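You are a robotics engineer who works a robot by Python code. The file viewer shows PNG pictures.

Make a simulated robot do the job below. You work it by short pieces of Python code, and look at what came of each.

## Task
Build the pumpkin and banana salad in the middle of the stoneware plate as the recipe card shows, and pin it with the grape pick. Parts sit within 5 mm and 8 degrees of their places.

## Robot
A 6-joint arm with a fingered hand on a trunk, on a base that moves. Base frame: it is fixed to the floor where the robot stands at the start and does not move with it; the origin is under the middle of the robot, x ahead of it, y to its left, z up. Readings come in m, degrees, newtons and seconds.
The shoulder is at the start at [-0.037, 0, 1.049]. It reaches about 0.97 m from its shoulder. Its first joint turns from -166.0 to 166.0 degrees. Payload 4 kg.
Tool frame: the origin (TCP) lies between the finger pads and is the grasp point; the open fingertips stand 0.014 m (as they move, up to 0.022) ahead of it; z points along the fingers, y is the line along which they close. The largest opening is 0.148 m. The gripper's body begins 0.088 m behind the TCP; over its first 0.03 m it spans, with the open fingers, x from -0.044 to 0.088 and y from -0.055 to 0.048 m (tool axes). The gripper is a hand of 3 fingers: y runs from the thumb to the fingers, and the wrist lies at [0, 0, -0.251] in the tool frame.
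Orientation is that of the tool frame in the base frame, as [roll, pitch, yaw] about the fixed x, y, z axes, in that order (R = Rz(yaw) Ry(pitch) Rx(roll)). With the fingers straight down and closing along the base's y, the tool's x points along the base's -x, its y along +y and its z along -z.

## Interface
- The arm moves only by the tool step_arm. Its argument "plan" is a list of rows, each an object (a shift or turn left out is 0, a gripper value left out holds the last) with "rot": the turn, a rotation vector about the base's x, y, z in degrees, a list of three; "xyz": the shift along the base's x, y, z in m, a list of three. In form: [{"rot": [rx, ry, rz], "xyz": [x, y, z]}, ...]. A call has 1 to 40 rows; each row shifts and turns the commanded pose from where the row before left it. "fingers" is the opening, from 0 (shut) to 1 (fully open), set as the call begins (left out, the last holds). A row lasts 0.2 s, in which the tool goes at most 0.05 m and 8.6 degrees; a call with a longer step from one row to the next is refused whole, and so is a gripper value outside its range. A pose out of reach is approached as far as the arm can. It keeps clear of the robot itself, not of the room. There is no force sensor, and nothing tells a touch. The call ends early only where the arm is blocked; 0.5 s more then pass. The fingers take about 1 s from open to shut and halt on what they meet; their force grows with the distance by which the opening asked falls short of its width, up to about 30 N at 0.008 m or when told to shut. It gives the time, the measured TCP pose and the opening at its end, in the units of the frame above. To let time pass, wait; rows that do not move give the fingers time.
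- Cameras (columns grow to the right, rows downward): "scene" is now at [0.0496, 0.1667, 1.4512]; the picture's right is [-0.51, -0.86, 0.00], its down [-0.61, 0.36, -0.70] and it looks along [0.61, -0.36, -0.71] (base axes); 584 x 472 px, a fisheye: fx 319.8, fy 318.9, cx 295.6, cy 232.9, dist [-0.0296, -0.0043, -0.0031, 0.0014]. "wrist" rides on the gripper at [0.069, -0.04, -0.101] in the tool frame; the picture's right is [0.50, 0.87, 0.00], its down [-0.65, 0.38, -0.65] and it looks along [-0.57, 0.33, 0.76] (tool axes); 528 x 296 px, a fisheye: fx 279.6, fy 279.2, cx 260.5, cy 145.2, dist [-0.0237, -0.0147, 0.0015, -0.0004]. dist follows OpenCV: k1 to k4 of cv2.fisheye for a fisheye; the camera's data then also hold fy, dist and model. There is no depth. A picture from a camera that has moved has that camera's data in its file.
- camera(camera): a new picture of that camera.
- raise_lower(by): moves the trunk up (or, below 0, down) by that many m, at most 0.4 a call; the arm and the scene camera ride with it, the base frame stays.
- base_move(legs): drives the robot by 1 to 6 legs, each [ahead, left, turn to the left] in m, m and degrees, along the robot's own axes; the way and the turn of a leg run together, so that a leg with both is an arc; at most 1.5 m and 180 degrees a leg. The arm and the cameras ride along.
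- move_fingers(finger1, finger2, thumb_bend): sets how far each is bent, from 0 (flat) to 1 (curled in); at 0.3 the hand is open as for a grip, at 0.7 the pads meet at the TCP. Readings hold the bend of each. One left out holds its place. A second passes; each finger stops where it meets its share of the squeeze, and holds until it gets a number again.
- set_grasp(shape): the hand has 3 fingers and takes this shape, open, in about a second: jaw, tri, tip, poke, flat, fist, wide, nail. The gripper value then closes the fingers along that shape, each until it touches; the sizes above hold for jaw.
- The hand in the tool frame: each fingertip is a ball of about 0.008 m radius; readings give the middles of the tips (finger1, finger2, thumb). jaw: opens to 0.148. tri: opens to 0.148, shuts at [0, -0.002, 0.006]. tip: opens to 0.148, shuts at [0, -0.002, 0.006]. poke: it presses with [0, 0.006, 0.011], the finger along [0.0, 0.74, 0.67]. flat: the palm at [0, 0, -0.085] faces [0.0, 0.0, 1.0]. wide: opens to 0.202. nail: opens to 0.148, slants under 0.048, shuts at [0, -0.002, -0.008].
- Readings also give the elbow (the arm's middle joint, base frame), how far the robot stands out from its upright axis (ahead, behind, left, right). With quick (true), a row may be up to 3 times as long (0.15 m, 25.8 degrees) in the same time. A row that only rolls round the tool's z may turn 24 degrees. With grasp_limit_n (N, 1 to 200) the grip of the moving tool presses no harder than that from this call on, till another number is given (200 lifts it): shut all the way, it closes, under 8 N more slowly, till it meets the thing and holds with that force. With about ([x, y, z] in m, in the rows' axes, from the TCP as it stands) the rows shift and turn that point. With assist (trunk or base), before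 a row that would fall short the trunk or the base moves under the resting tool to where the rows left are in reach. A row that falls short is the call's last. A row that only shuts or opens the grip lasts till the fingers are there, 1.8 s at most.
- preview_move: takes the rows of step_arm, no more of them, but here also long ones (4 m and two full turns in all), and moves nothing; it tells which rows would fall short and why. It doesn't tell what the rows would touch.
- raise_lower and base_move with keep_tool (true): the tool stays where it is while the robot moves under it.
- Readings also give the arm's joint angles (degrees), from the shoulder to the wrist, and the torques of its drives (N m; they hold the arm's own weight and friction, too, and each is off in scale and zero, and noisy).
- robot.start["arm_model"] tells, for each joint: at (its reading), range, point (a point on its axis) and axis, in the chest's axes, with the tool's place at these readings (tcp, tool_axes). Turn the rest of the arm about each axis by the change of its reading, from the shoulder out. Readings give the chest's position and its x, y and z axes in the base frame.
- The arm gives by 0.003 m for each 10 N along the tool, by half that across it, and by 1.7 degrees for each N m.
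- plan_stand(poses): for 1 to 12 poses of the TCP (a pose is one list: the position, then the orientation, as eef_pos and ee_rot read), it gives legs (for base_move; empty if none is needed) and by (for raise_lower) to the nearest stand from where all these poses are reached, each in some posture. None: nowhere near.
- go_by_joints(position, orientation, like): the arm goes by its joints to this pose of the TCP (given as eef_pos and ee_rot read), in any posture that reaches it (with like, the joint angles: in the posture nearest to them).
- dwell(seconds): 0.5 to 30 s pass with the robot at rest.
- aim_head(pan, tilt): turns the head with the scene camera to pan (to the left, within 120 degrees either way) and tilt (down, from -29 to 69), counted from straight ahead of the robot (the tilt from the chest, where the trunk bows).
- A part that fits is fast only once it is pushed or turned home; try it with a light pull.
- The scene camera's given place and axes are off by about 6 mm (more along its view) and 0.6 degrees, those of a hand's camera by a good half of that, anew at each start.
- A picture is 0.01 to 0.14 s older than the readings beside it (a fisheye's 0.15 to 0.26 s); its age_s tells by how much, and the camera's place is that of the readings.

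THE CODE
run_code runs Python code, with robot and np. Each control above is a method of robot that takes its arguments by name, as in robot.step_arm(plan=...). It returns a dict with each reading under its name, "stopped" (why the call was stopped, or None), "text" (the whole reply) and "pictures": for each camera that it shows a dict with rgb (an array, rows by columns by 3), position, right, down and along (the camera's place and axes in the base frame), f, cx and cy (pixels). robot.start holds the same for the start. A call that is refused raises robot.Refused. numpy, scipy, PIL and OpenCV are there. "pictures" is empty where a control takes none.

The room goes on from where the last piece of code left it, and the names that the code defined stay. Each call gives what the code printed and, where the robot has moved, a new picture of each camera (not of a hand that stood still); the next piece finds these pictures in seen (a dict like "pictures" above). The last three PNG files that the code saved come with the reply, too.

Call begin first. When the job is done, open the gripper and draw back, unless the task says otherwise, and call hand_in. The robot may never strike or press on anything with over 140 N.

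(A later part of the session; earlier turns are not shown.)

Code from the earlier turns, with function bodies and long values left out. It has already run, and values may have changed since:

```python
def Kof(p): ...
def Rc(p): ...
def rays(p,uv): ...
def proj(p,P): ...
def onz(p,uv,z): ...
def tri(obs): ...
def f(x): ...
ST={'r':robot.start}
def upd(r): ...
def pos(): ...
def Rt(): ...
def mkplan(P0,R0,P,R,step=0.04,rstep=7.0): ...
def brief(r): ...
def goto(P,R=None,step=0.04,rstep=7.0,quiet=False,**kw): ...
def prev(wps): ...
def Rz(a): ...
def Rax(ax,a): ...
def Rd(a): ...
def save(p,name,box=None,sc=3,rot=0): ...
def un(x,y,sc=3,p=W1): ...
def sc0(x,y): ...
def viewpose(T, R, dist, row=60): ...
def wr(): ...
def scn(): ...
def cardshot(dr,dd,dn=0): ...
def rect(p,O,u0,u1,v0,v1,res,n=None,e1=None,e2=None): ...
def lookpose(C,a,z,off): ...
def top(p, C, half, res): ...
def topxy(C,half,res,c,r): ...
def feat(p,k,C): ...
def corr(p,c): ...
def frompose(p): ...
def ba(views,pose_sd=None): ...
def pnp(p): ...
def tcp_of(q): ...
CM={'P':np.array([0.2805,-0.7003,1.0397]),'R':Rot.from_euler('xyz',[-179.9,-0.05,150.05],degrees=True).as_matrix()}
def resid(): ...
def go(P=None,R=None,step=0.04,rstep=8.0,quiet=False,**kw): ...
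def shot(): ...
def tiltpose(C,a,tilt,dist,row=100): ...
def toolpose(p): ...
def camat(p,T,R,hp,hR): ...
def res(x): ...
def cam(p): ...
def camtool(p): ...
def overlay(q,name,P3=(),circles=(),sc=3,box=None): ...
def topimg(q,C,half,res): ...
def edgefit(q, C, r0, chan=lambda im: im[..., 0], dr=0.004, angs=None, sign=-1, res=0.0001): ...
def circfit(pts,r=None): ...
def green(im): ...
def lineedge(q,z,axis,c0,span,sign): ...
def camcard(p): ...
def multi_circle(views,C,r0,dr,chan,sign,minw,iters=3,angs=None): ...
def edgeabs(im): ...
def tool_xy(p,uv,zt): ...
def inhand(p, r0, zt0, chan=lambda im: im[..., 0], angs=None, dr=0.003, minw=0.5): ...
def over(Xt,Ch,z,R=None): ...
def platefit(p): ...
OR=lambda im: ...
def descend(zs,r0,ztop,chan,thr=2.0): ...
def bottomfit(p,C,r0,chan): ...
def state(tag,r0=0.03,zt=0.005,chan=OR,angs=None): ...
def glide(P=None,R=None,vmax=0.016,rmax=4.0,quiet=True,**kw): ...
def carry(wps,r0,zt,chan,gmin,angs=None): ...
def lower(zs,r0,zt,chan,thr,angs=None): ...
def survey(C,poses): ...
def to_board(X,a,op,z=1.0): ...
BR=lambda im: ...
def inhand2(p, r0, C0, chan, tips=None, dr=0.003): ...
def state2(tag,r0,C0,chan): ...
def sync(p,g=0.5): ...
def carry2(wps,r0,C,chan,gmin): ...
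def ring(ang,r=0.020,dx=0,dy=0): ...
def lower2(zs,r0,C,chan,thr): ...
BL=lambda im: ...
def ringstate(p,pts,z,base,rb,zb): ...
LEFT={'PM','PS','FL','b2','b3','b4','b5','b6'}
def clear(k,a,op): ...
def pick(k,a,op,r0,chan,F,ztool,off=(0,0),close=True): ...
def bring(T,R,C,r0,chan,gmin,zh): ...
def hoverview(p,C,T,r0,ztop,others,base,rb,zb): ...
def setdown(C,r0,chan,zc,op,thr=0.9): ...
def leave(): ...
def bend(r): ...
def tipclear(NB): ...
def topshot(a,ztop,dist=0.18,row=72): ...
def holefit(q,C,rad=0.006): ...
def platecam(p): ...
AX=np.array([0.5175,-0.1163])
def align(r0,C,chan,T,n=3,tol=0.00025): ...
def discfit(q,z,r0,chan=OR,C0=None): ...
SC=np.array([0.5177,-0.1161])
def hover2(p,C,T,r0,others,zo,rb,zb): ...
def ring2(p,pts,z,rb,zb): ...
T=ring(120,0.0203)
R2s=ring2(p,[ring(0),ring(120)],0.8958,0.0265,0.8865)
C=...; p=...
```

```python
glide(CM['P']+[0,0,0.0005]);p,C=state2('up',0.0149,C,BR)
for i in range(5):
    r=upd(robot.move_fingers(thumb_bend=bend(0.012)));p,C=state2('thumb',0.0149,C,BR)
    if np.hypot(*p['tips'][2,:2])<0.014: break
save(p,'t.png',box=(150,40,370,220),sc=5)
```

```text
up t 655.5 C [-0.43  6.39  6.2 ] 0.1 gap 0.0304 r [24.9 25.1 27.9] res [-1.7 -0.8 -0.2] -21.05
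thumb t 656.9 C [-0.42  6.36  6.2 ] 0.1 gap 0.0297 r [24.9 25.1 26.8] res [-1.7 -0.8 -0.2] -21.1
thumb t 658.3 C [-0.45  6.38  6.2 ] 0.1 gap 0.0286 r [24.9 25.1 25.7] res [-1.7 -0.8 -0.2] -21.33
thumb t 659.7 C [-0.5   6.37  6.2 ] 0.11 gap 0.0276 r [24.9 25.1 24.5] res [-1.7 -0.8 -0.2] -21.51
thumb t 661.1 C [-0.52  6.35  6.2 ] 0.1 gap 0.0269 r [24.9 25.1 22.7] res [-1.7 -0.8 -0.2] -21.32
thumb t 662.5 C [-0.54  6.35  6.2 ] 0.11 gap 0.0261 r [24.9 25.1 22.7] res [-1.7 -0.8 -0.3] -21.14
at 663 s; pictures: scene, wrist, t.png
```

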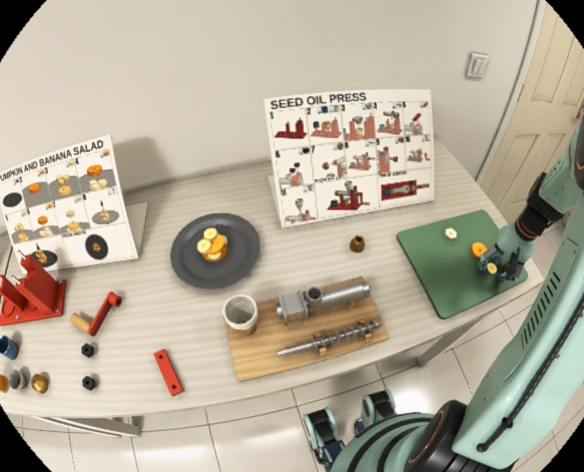

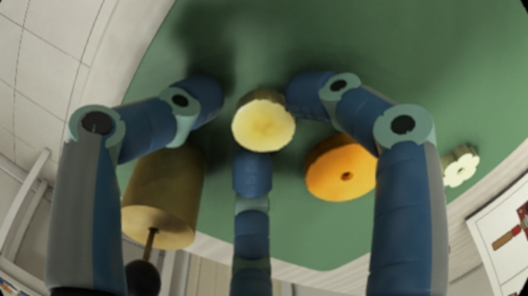

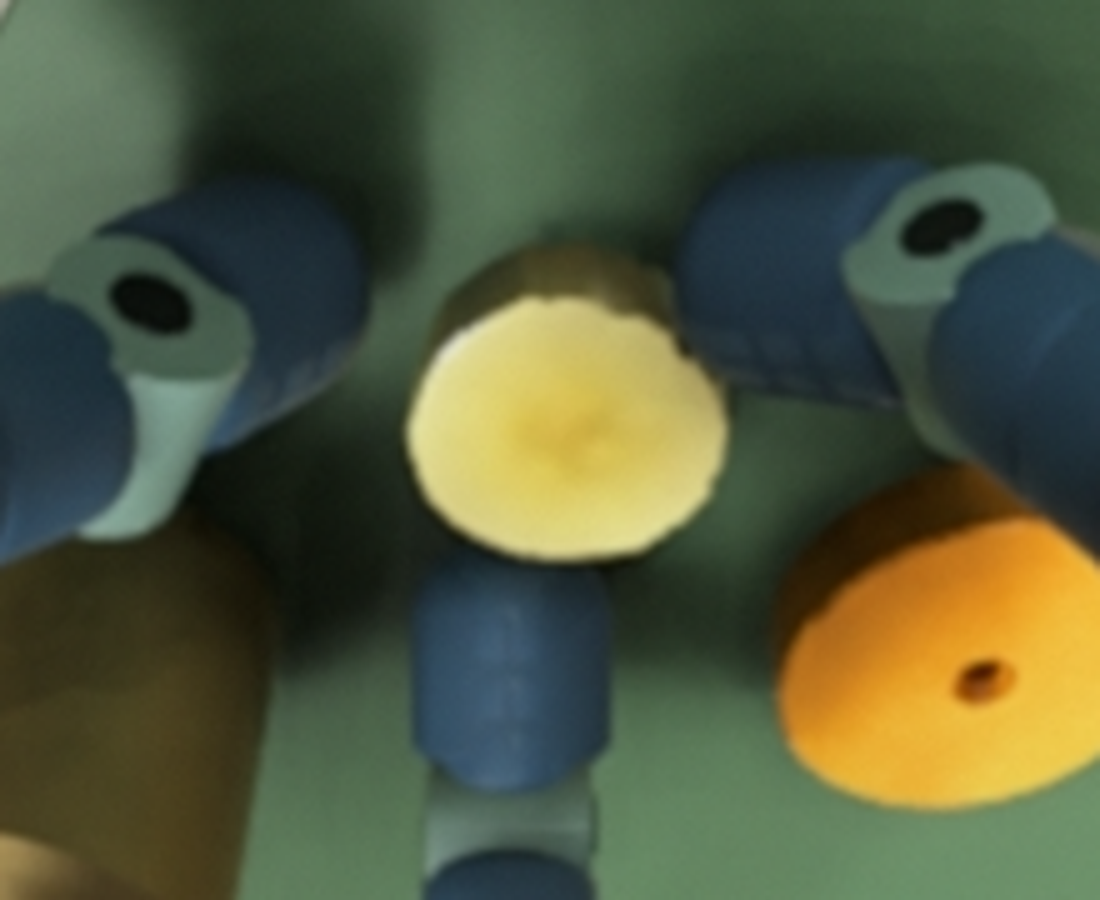

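```python
glide(CM['P']+[0,0,0.0008]);p,C=state2('up',0.0149,C,BR)
for i in range(5):
    r=upd(robot.move_fingers(thumb_bend=bend(0.012)));p,C=state2('thumb',0.0149,C,BR)
    if np.hypot(*p['tips'][2,:2])<0.014: break
save(p,'t.png',box=(150,40,370,220),sc=5)
```

```text
up t 663.4 C [-0.4   6.26  6.2 ] 0.11 gap 0.0261 r [24.9 25.1 22.7] res [-1.7 -0.7 -0.9] -22.64
thumb t 664.8 C [-0.42  6.26  6.2 ] 0.1 gap 0.0237 r [24.9 25.1 20.8] res [-1.7 -0.7 -1. ] -22.53
thumb t 666.7 C [-0.09  7.1   6.2 ] 0.18 gap 0.0203 r [24.9 25.1 14.7] res [-0.7 -1.8  0.2] -23.13
thumb t 668.3 C [0.49 8.05 6.2 ] 0.17 gap 0.0196 r [24.9 25.1 14.4] res [-0.6 -1.8  0.2] -22.55
thumb t 669.6 C [0.48 9.01 6.2 ] 0.18 gap 0.0198 r [25.2 25.1 12.9] res [-0.7 -1.8  0.2] -22.61
at 670 s; pictures: scene, wrist, t.png
```

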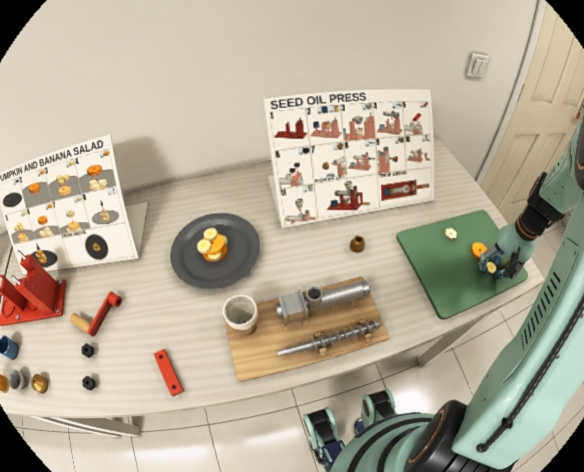

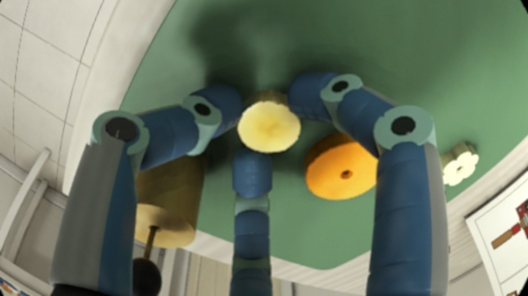

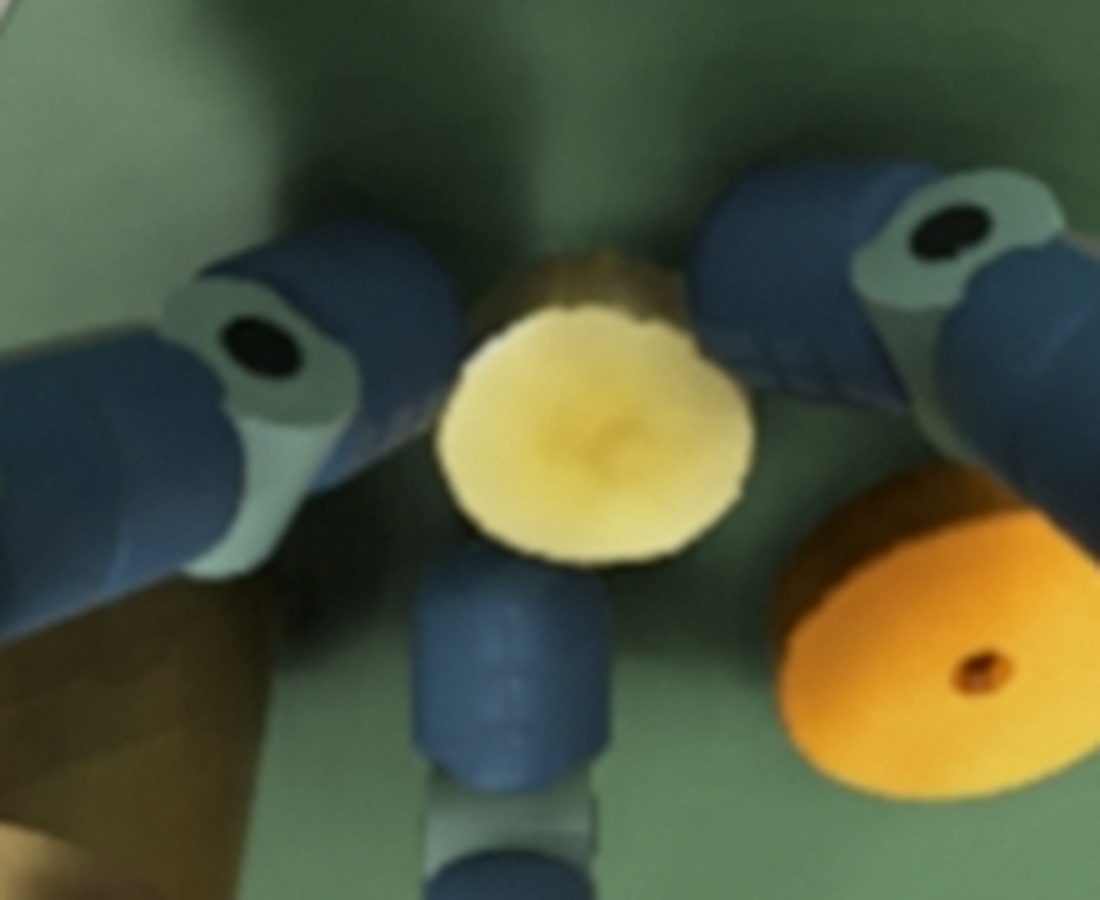

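```python
r=upd(robot.move_fingers(finger1=bend(0.0225),finger2=bend(0.0225)));p,C=state2('f12',0.0149,C,BR)
glide(CM['P']+[0,0,0.006],vmax=0.004)
for i in range(2):
    p,C=state2('rest',0.0149,C,BR);robot.dwell(seconds=2)
for i in range(2):
    upd(robot.step_arm(plan=[{'xyz':[0,0.012,0]},{'xyz':[0,-0.012,0]}]*2));p,C=state2('shake',0.0149,C,BR)
print(p['tips'])
save(p,'t.png',box=(150,40,370,220),sc=5)
```

```text
f12 t 671.4 C [1.09 8.1  6.2 ] 0.22 gap 0.0185 r [24.7 22.8 13.2] res [-0.7 -1.8  0.3] -22.5
rest t 673.1 C [1.47 8.16 6.2 ] 0.21 gap 0.0185 r [24.7 22.8 13.2] res [-0.1 -1.1 -1.4] -22.75
rest t 675.6 C [1.45 8.15 6.2 ] 0.21 gap 0.0185 r [24.7 22.8 13.2] res [-0.1 -1.1 -1.4] -22.76
shake t 679.4 C [1.48 8.16 6.2 ] 0.2 gap 0.0185 r [24.7 22.8 13.2] res [-0.2 -1.5 -0.9] -23.11
shake t 681.1 C [1.49 8.15 6.2 ] 0.21 gap 0.0185 r [24.7 23.7 13.2] res [ 0.3 -1.   0.2] -23.51
[[ 0.0225  0.0103  0.0066]
 [-0.0201  0.0126  0.0066]
 [ 0.0005 -0.0132  0.0053]]
at 681 s; pictures: scene, wrist, t.png
```

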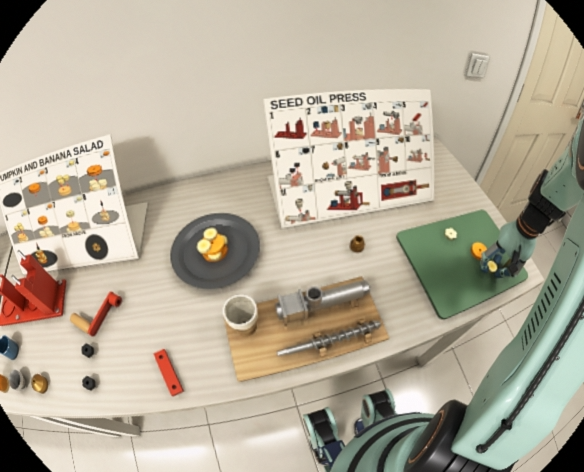

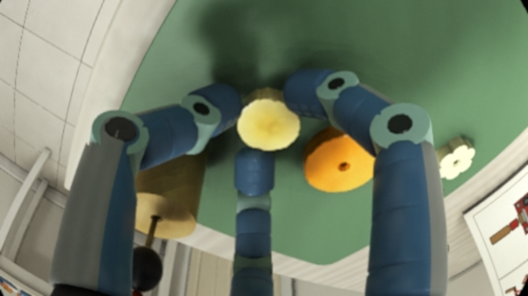

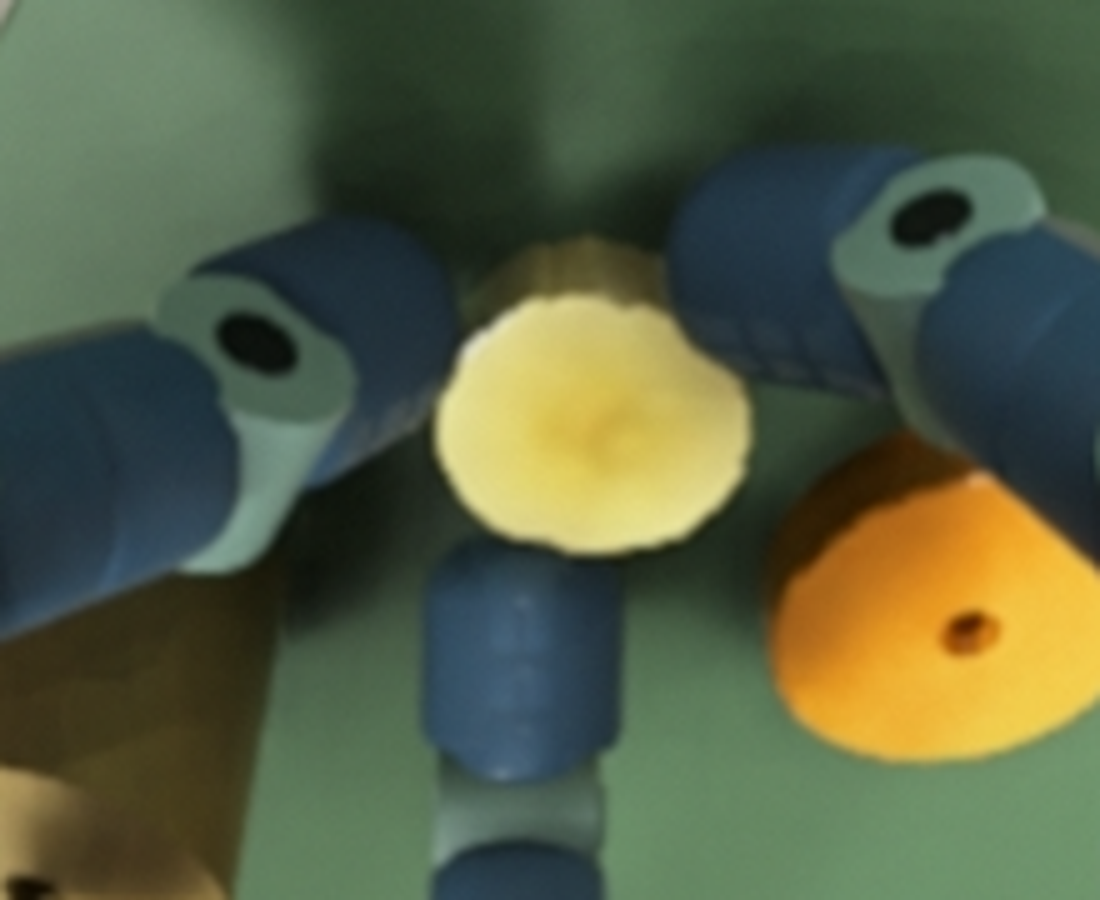

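```python
LEFT.discard('b2')
T=ring(240,0.0207)
p,C=bring(T,Rd(-30),C,0.0149,BR,0.01,0.915)
err,dz=hover2(p,C,T,0.0149,R2s,0.8958,0.0265,0.8865);NB=[c[:2] for c in R2s];tipclear(NB)
```

```text
[ 0.274 -0.729  0.93 ] t 683.3 C [1.55 8.13 6.2 ] 0.2 gap 0.0185 r [24.7 23.7 13.2] res [ 0.6 -0.4  0.7] -21.45
[ 0.43 -0.56  0.93] t 687.8 C [1.54 8.08 6.2 ] 0.3 gap 0.0185 r [24.7 23.7 13.2] res [-0.3  0.3  0.3] -23.15
[ 0.455 -0.27   0.945] t 692.9 C [1.68 8.45 6.2 ] 0.39 gap 0.0184 r [24.7 23.7 13.2] res [-0.6 -1.4 -0.1] -22.72
[ 0.505 -0.142  0.945] t 696.2 C [1.71 8.18 6.2 ] 0.21 gap 0.0184 r [24.7 23.7 13.2] res [-1.1  1.1  0.3] -29.23
hover t 698.3 C [1.64 8.23 6.2 ] 0.21 gap 0.0184 r [24.7 23.7 13.2] res [-0.4 -0.2  0.2] -29.2
TCP [ 0.506  -0.1424  0.9159] cmd [ 0.5047 -0.142   0.915 ] held [ 0.5087 -0.1344  0.9098] err mm [ 1.4 -0.4]
tip to neighbours mm [np.float64(46.7), np.float64(28.7)]
tip to neighbours mm [np.float64(26.3), np.float64(47.1)]
tip to neighbours mm [np.float64(53.8), np.float64(55.2)]
at 698 s; pictures: scene, wrist, t.png
```

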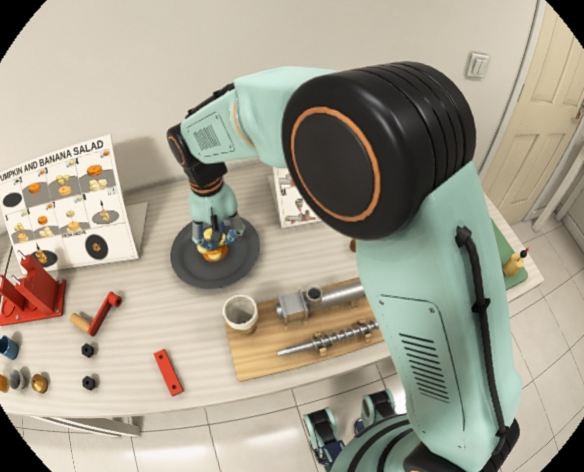

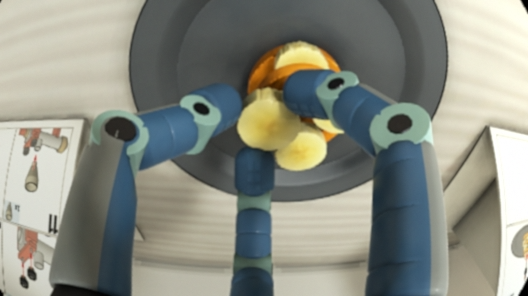

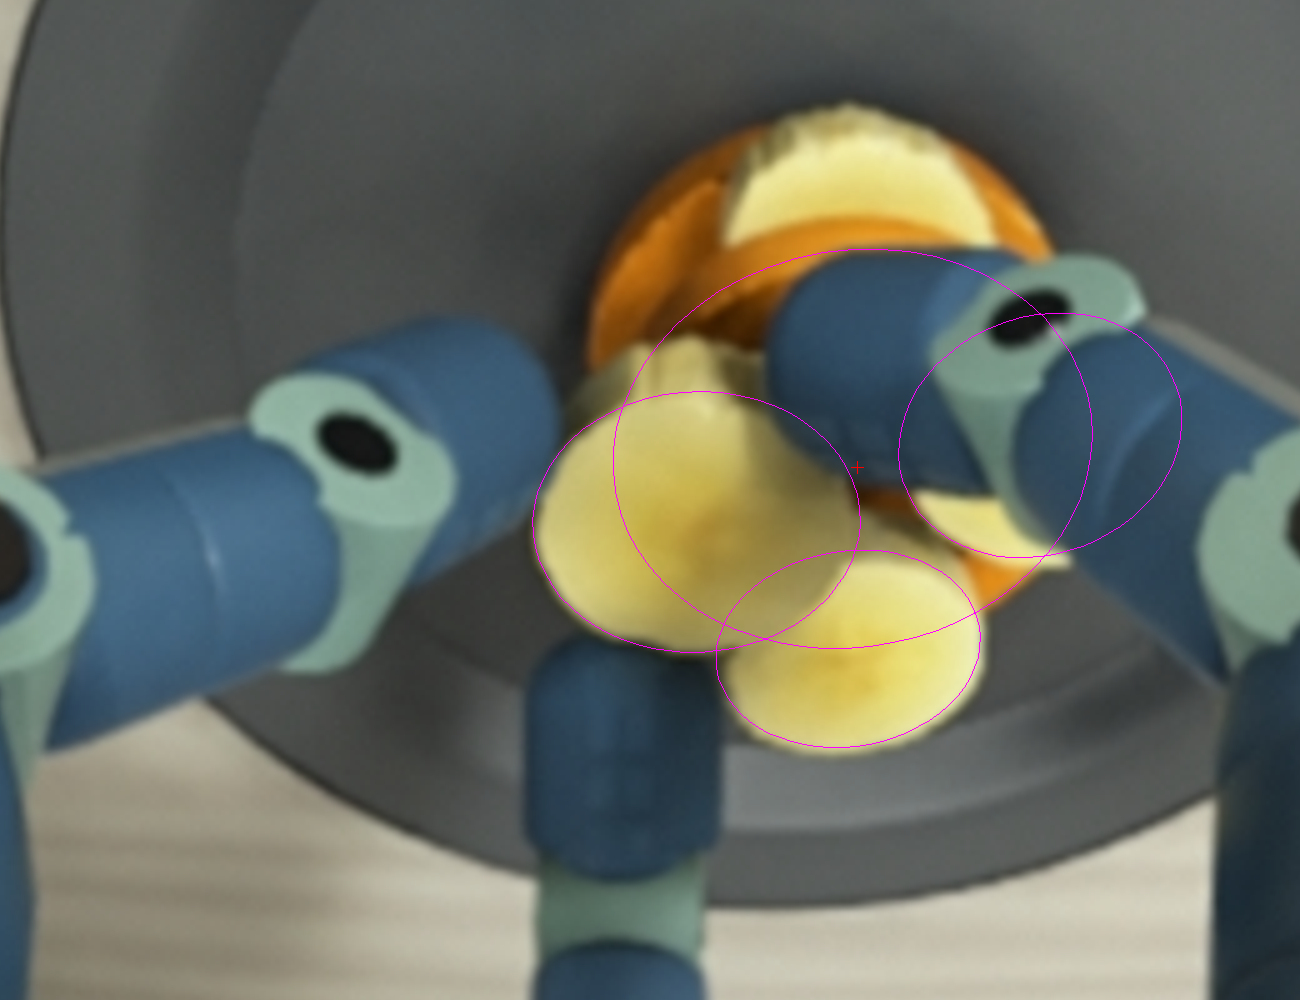

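```python
glide(CM['P']+[-0.0008,0.0006,0])
p,C=setdown(C,0.0149,BR,0.9025,None,thr=0.8)
r=upd(robot.move_fingers(finger1=bend(0.0272),finger2=bend(0.0265),thumb_bend=bend(0.02)));p,C2=state2('open',0.0149,C,BR);tipclear(NB)
r=upd(robot.move_fingers(finger1=bend(0.0288),finger2=bend(0.0277),thumb_bend=bend(0.022)));p,C2=state2('open',0.0149,C2,BR);tipclear(NB)
print([np.linalg.norm(t[:2]-C2[:2]) for t in p['tips']])
save(p,'t0.png',box=(150,40,370,220),sc=5)
```

```text
0.9065 t 700.4 C [1.58 7.95 6.2 ] 0.18 gap 0.0184 r [24.7 23.7 13.2] res [ 0.6 -0.4  2.1] -29.41
0.9045 t 701.3 C [1.55 8.05 6.2 ] 0.21 gap 0.0184 r [24.7 23.7 13.2] res [-0.3 -0.4  0.2] -29.46
0.9035 t 702.3 C [1.55 8.04 6.2 ] 0.19 gap 0.0184 r [24.7 23.7 13.2] res [ 0.5 -0.7  1.6] -29.15
0.9028 t 703.3 C [1.56 8.05 6.2 ] 0.19 gap 0.0184 r [24.7 23.7 13.2] res [1.7 0.6 0.4] -29.5
0.9021 t 704.1 C [1.55 8.06 6.2 ] 0.16 gap 0.0184 r [24.7 23.7 13.2] res [1.7 0.6 1.1] -29.2
0.9014 t 705.0 C [1.16 8.28 6.2 ] 0.19 gap 0.0184 r [24.7 23.7 13.2] res [ 1.5 -1.5  0.8] -27.9
touch at 0.9020956521739131
open t 707.1 C [1.13 8.28 6.2 ] 0.12 gap 0.0247 r [27.6 26.2 17.8] res [ 1.5 -1.5 -0.2] -29.47
tip to neighbours mm [np.float64(46.3), np.float64(25.1)]
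tip to neighbours mm [np.float64(25.9), np.float64(48.0)]
tip to neighbours mm [np.float64(58.4), np.float64(59.2)]
open t 708.6 C [1.12 8.29 6.2 ] 0.18 gap 0.0305 r [31.  27.9 21.6] res [ 1.5 -1.5 -0.2] -29.26
tip to neighbours mm [np.float64(48.3), np.float64(24.7)]
tip to neighbours mm [np.float64(25.7), np.float64(49.0)]
tip to neighbours mm [np.float64(62.1), np.float64(62.8)]
[np.float64(0.02669994565795595), np.float64(0.02593510113174184), np.float64(0.029892829932006156)]
at 709 s; pictures: scene, wrist, t0.png
```

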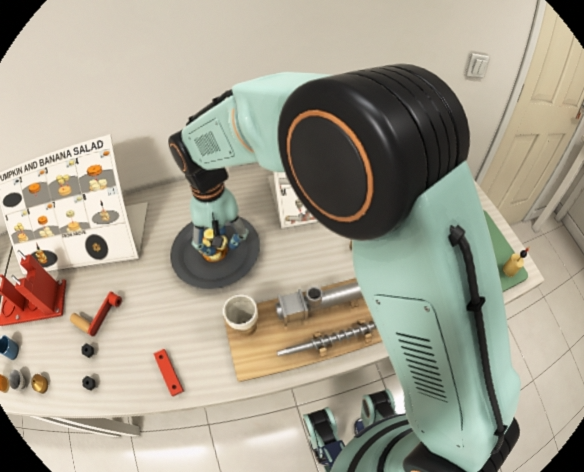

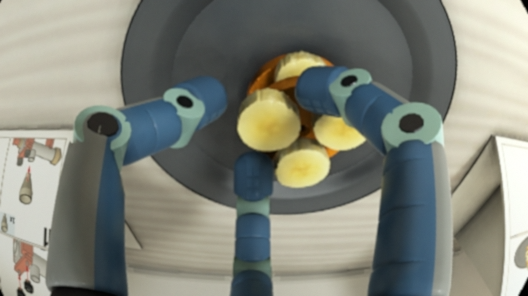

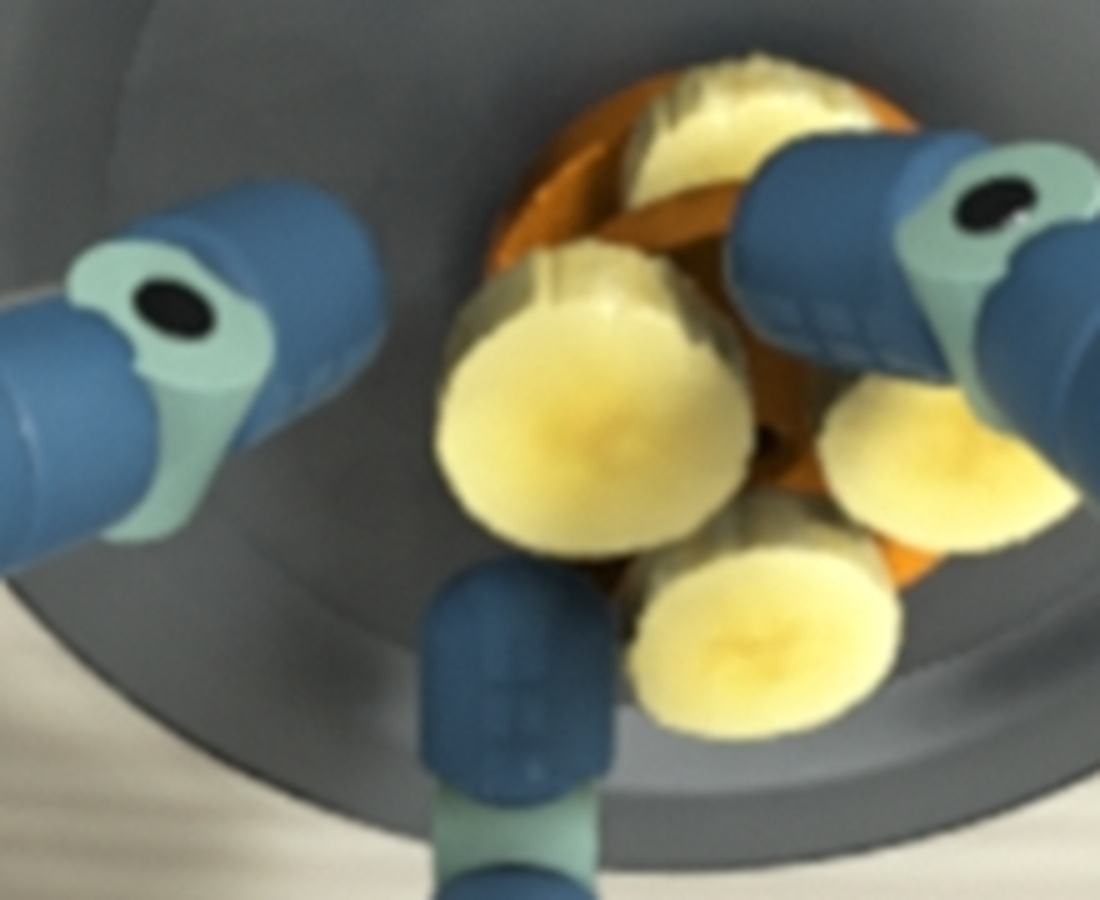

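```python
glide(CM['P']+[0,0,0.03],vmax=0.008)
p=topshot(-30,0.8958,0.17);q,Tp,Rp=platecam(p)
R2s=ring2(p,[ring(0),ring(120),ring(240)],0.8958,0.0265,0.8865)
print('PM',discfit(q,0.8865,0.0265),holefit(q,[*AX,0.8865],0.003),q['position'])
topimg(q,[*SC,0.8865],0.045,0.0001).save('t.png');TS2=p
```

```text
banana [ 0.5372 -0.1155  0.8958] rel [19.5  0.6] r 19.5 ang 1.7 fit 0.28
banana [ 0.5083 -0.0977  0.8958] rel [-9.4 18.4] r 20.6 ang 117.0 fit 0.28
banana [ 0.5087 -0.1343  0.8958] rel [ -9.  -18.2] r 20.3 ang -116.4 fit 0.19
PM (array([ 0.5183, -0.1162,  0.0265]), np.float64(0.00040068442941867087)) (array([ 0.5181, -0.1168,  0.0029]), np.float64(0.00027911055403601645)) [ 0.5166 -0.1172  1.0663]
at 714 s; pictures: scene, wrist, t.png
```

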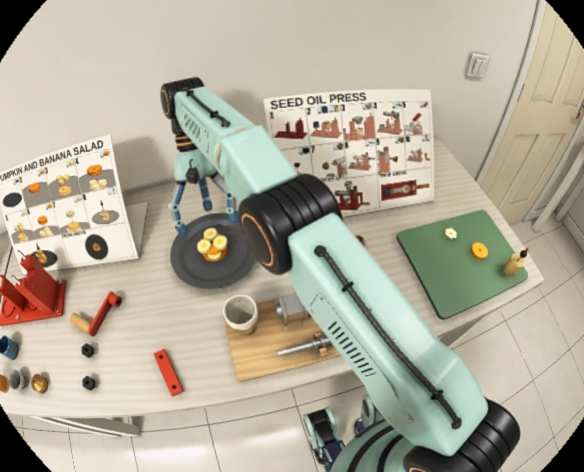

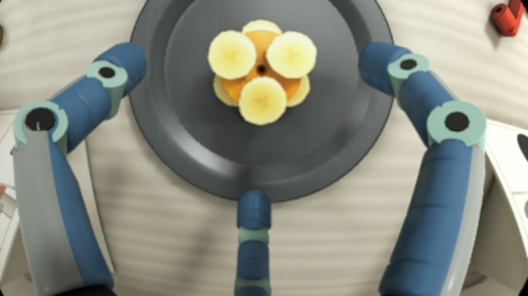

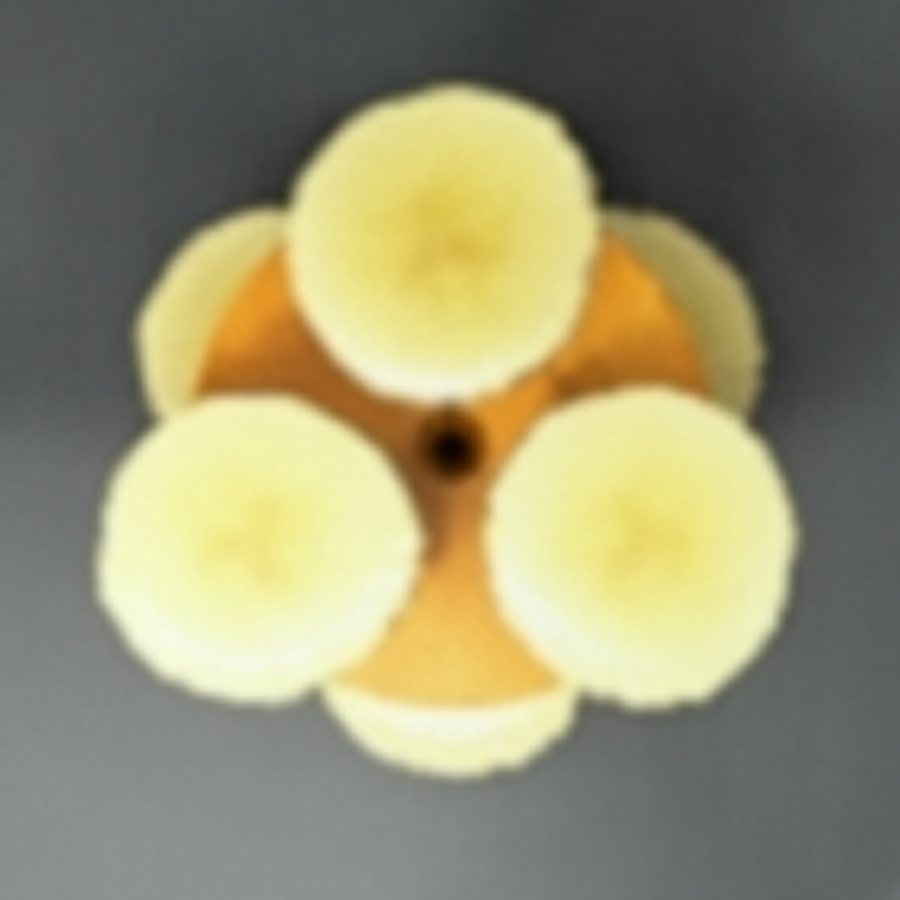

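```python
AX=np.array([0.5178,-0.1162])
go(CM['P']+[0,0,0.02],Rd(-30),quiet=True)
p,C=pick('PS',-90,0.38,0.023,OR,3.5,0.0050)
for i in range(2):
    upd(robot.step_arm(plan=[{'xyz':[0.012,0,0]},{'xyz':[-0.012,0,0]}]*2));p,C=state2('shake',0.023,C,OR)
print(inhand(p,0.023,C,OR))
save(p,'t.png',box=(150,40,370,220),sc=5)
```

```text
clear (np.float64(0.028433984958435375), 'FL')
seen [-0.001  -0.0007  0.0314] 9.759594263280234e-05 top 0.8696750322784835
0.878 t 727.8 C [ 2.99 -0.88  5.  ] 0.24 gap 0.0545 r [35.7 36.1 35.8] res [ 0.5 -2.1  1.6] -25.13
0.877 t 728.6 C [ 2.28 -0.89  5.  ] 0.38 gap 0.0545 r [35.7 36.1 35.8] res [ 0.8 -0.9  0.2] -25.37
0.8763 t 729.6 C [ 1.33 -0.53  5.  ] 0.24 gap 0.0545 r [35.7 36.1 35.8] res [ 0.8 -1.2  0.1] -25.48
0.8756 t 730.4 C [ 1.36 -0.56  5.  ] 0.21 gap 0.0545 r [35.7 36.1 35.8] res [ 0.7 -1.2  0.8] -25.04
0.8749 t 732.1 C [-0.    0.87  5.  ] 0.13 gap 0.0553 r [36.7 36.1 35.8] res [-0.8 -1.2  0.9] -23.58
shut t 733.3 C [0.85 0.65 5.  ] 0.09 gap 0.0421 r [29.9 27.2 28.4] res [-0.8 -1.   0.6] -24.32
lift t 735.2 C [0.72 0.61 5.  ] 0.09 gap 0.0421 r [29.9 27.2 28.4] res [ 0.6 -1.9 -0.8] -24.72
shake t 737.0 C [0.72 0.61 5.  ] 0.09 gap 0.0421 r [29.9 27.2 28.4] res [ 0.5 -1.5 -0.7] -25.16
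shake t 738.7 C [0.73 0.6  5.  ] 0.1 gap 0.0421 r [29.9 27.2 28.4] res [ 0.1 -1.6 -1. ] -25.17
(array([0.0008, 0.0006, 0.0049]), np.float64(4.992595547932688e-05))
at 739 s; pictures: scene, wrist, t.png
```

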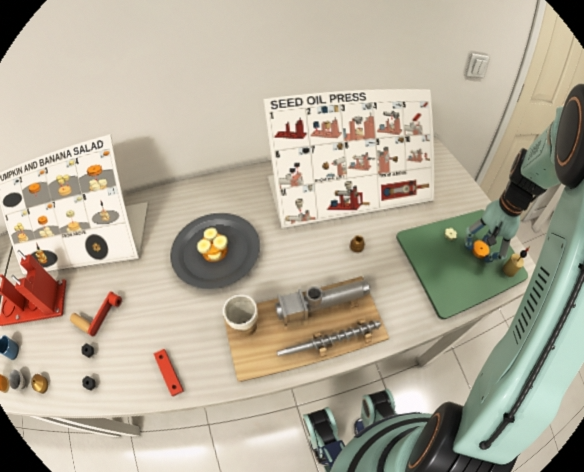

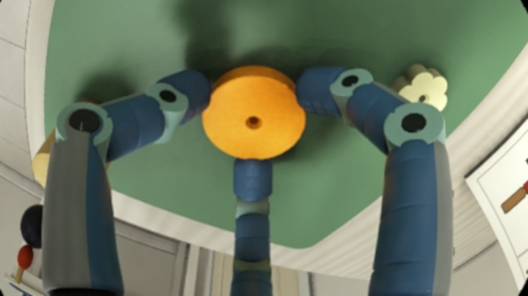

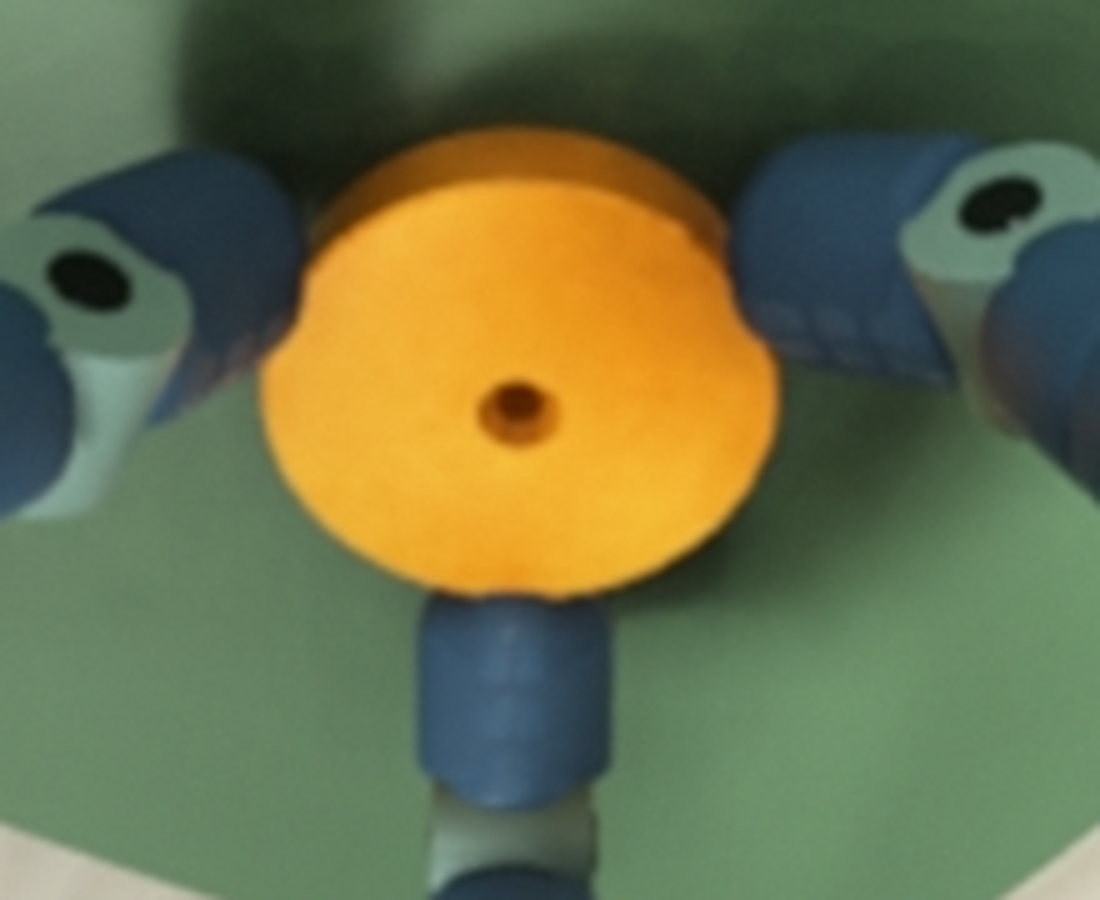

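```python
LEFT.discard('PS')
p,C=bring(AX,Rd(-90),C,0.023,OR,0.035,0.917)
def align2(r0,C,chan,T,n=3,tol=0.0003):
    for i in range(n):
        p=shot();q,Tp,Rp=platecam(p);C,e2=inhand2(p,r0,C,chan)
        H=Tp+Rp@C;err=H[:2]-T
        print('TCP',Tp,'C',(C*1000).round(2),'err mm',(err*1000).round(2),'cmd',CM['P'])
        if np.linalg.norm(err)<tol or i==n-1: break
        glide(CM['P']-[*err,0])
    return p,q,Tp,Rp,C
p,q,Tp,Rp,C=align2(0.023,C,OR,AX)
overlay(q,'t.png',[Tp+Rp@C],[(Tp+Rp@C,0.023),([*AX,0.8865],0.0265),([*AX,0.8665],0.03)]+[(c,0.015) for c in R2s],sc=5,box=(130,20,390,220))
```

```text
[ 0.335 -0.724  0.93 ] t 740.6 C [0.8  0.49 5.  ] 0.01 gap 0.0421 r [29.9 27.2 28.4] res [ 0.3 -0.7 -0.5] -23.74
[ 0.43 -0.56  0.93] t 744.4 C [0.86 0.46 5.  ] 0.08 gap 0.0424 r [29.9 27.2 28.4] res [-0.4 -0.7 -0.6] -23.63
[ 0.455 -0.27   0.947] t 749.7 C [0.89 0.87 5.  ] 0.07 gap 0.0429 r [30.7 27.2 28.4] res [ 0.2 -0.3  0.5] -23.56
[ 0.517 -0.117  0.947] t 753.4 C [0.62 0.96 5.  ] 0.09 gap 0.0431 r [30.7 27.2 28.4] res [-1.   0.5  0.9] -30.95
hover t 755.5 C [0.57 1.01 5.  ] 0.1 gap 0.0431 r [30.7 27.2 28.4] res [ 0.6  0.5 -1.5] -31.22
TCP [ 0.5178 -0.1163  0.9173] C [0.57 1.02 5.  ] err mm [1.03 0.47] cmd [ 0.5168 -0.1168  0.917 ]
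TCP [ 0.5166 -0.1171  0.9174] C [0.57 1.   5.  ] err mm [-0.11 -0.3 ] cmd [ 0.5158 -0.1173  0.917 ]
TCP [ 0.5165 -0.1171  0.9173] C [0.59 1.   5.  ] err mm [-0.23 -0.32] cmd [ 0.5159 -0.117   0.917 ]
at 758 s; pictures: scene, wrist, t.png
```

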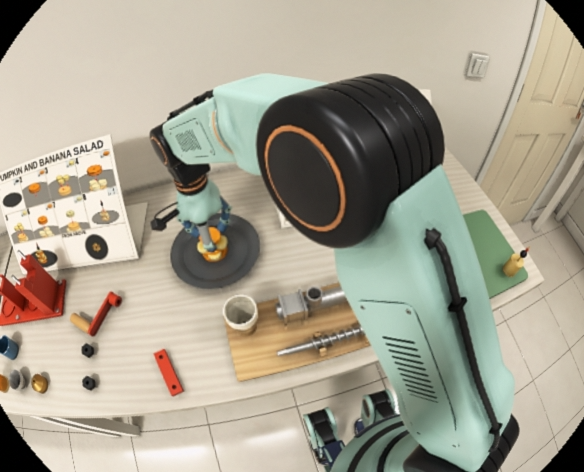

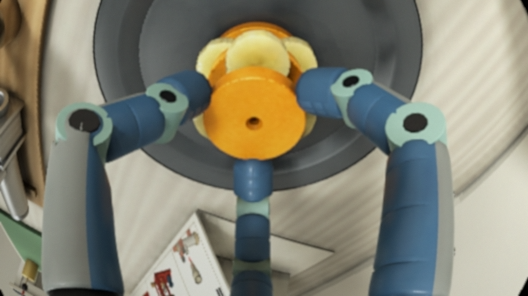

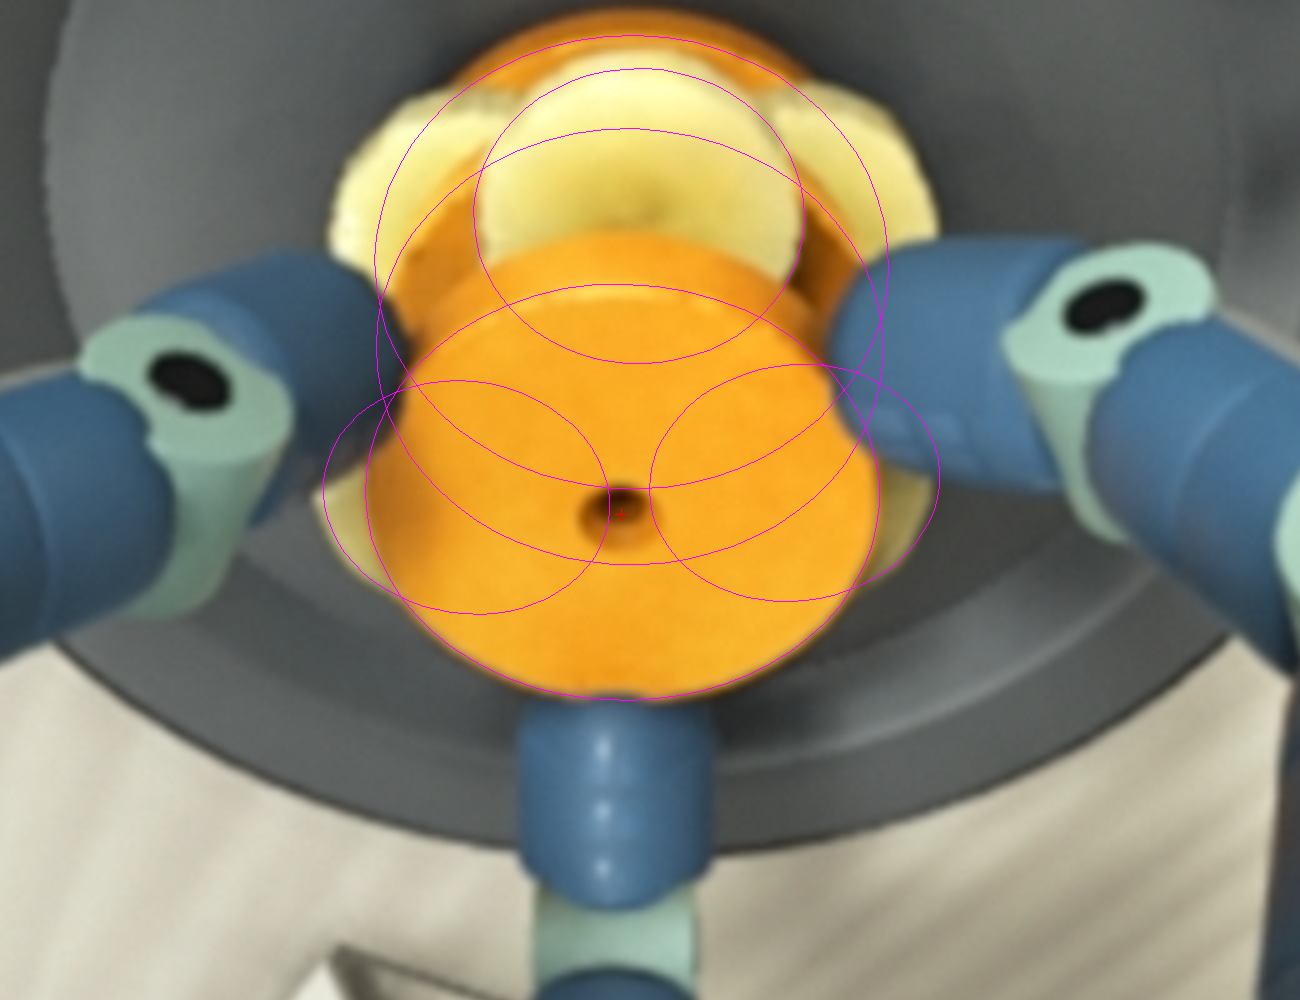

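```python
p,C=setdown(C,0.023,OR,0.9110,None)
q,Tp,Rp=platecam(p);print(Tp,Tp+Rp@C)
upd(robot.step_arm(plan=[{}],fingers=0.38));p,C2=state2('open',0.023,C,OR);q,Tp,Rp=platecam(p);print(Tp,Tp+Rp@C2)
glide(CM['P']+[0,0,0.03],vmax=0.008)
for a in (-90,-30):
    p=topshot(a,0.9058,0.165);q,Tp,Rp=platecam(p)
    print('PS',discfit(q,0.9058,0.023),holefit(q,[*AX,0.9058]),q['position'])
topimg(q,[*AX,0.9058],0.045,0.0001).save('t.png')
```

```text
0.915 t 758.7 C [0.63 0.9  5.  ] 0.1 gap 0.0426 r [30.7 28.9 28.4] res [-1.2  1.2 -1.1] -30.85
0.913 t 759.7 C [0.73 0.68 5.  ] 0.1 gap 0.0426 r [30.7 28.9 28.4] res [-0.4 -0.1 -1.1] -31.0
0.912 t 760.7 C [0.59 0.7  5.  ] 0.09 gap 0.0426 r [30.7 28.9 28.4] res [-0.4  0.2  0.7] -30.15
0.9113 t 761.6 C [0.66 0.83 5.  ] 0.1 gap 0.0429 r [30.7 27.8 28.4] res [-0.4  0.2  1.3] -30.47
0.9106 t 762.5 C [0.42 1.02 5.  ] 0.11 gap 0.043 r [30.7 27.8 28.4] res [-0.5  0.1  1.6] -29.08
touch at 0.9114347826086957
[ 0.5154 -0.1167  0.9118] [ 0.5165 -0.1163  0.9069]
open t 764.3 C [0.42 0.96 5.  ] 0.09 gap 0.0557 r [36.7 36.1 36.2] res [-0.5  0.2  0.5] -30.51
[ 0.5154 -0.1167  0.9119] [ 0.5164 -0.1163  0.9069]
PS (array([ 0.5164, -0.116 ,  0.0234]), np.float64(0.00014742053504989555)) (array([ 0.5161, -0.1159,  0.0021]), np.float64(5.786069587379139e-05)) [ 0.5167 -0.1156  1.0708]
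PS (array([ 0.5163, -0.1152,  0.0232]), np.float64(0.00013117800309867672)) (array([ 0.5155, -0.1149,  0.0026]), np.float64(0.00012172860061858285)) [ 0.5157 -0.116   1.0713]
at 774 s; pictures: scene, wrist, t.png
```

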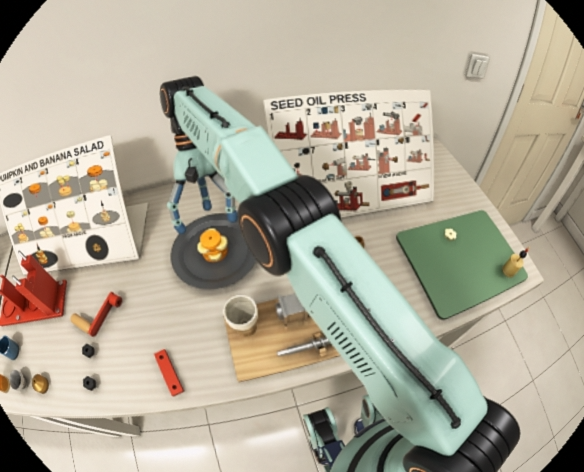

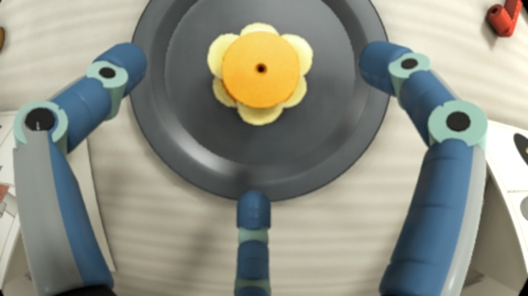

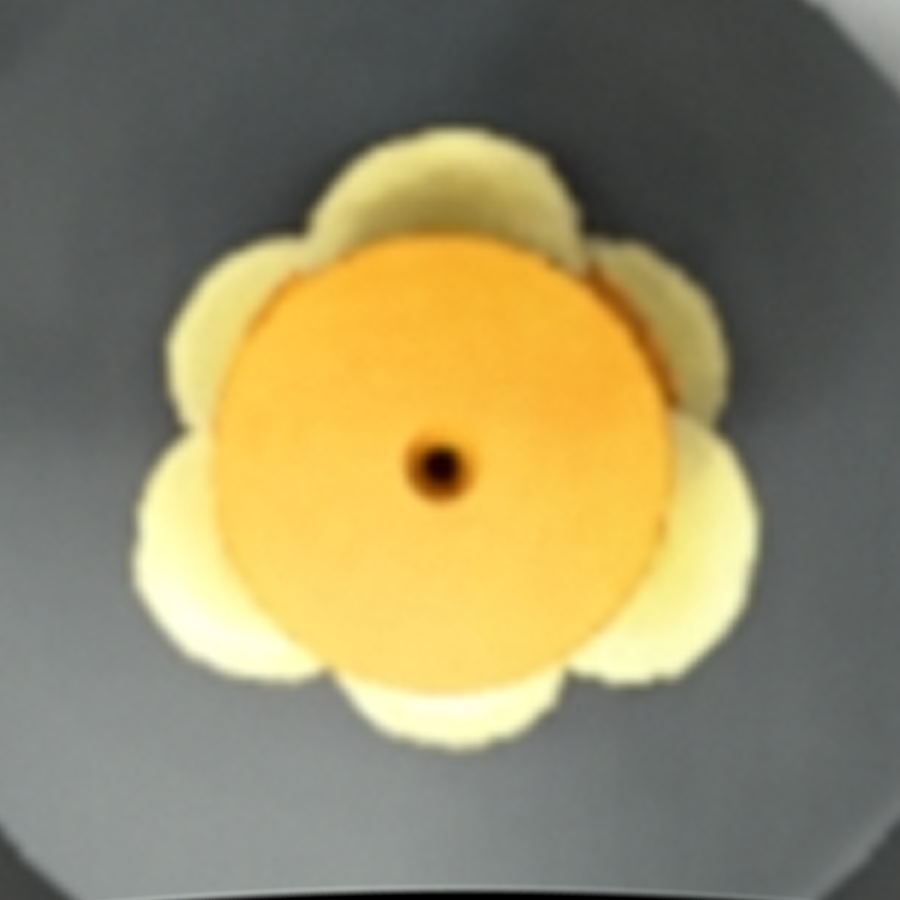

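```python
AX=np.array([0.5178,-0.1161])
go(CM['P']+[0,0,0.015],Rd(-100),quiet=True,fingers=0.38)
glide((*AX,0.945));p=shot();sync(p,0.7)
glide((*AX,0.9135),vmax=0.008)
def discnow(r0,C,chan,zabs=None):
    p=shot();q,Tp,Rp=platecam(p)
    C=np.array(C,float)
    if zabs: C[2]=Tp[2]-zabs
    C,e=inhand2(p,r0,C,chan);H=Tp+Rp@C;t=p['tips']
    print('TCP',Tp,'C',(C*1000).round(2),round(e*1000,2),'off axis mm',((H[:2]-AX)*1000).round(2),'r',(np.hypot(t[:,0],t[:,1])*1000).round(1),ST['r']['joint torques'][1])
    return p,C,H
p,C,H0=discnow(0.023,[0,-0.001,0.007],OR,0.9065)
C0=C.copy()
for rr in [0.0335,0.0325,0.0318,0.0312,0.0306,0.030,0.0295,0.029,0.0285]:
    upd(robot.move_fingers(thumb_bend=bend(rr)));p,C,H=discnow(0.023,C,OR)
    if C[1]-C0[1]>0.0011: break
save(p,'t.png',box=(150,40,370,220),sc=5)
```

```text
TCP [ 0.5184 -0.1152  0.9139] C [-1.49 -1.92  7.41] 0.1 off axis mm [-1.53 -0.29] r [35.7 35.8 36.1] -31.49
TCP [ 0.5185 -0.1151  0.9141] C [-1.47 -2.07  7.41] 0.1 off axis mm [-1.56 -0.16] r [35.7 35.8 33.8] -30.71
TCP [ 0.5185 -0.1151  0.9141] C [-1.48 -2.06  7.41] 0.1 off axis mm [-1.56 -0.17] r [35.7 35.8 33.8] -31.11
TCP [ 0.5185 -0.1151  0.9141] C [-1.46 -0.93  7.41] 0.08 off axis mm [-0.46 -0.34] r [35.7 35.8 32.3] -31.31
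TCP [ 0.5185 -0.1151  0.9141] C [-1.49 -0.93  7.41] 0.08 off axis mm [-0.45 -0.39] r [35.7 35.8 32.3] -30.72
TCP [ 0.5185 -0.1151  0.9141] C [-1.47 -0.9   7.41] 0.01 off axis mm [-0.43 -0.36] r [35.7 35.8 32.3] -30.89
TCP [ 0.5185 -0.1151  0.9141] C [-1.47  0.9   7.41] 0.07 off axis mm [ 1.37 -0.69] r [35.7 35.8 30.4] -30.89
at 789 s; pictures: scene, wrist, t.png
```

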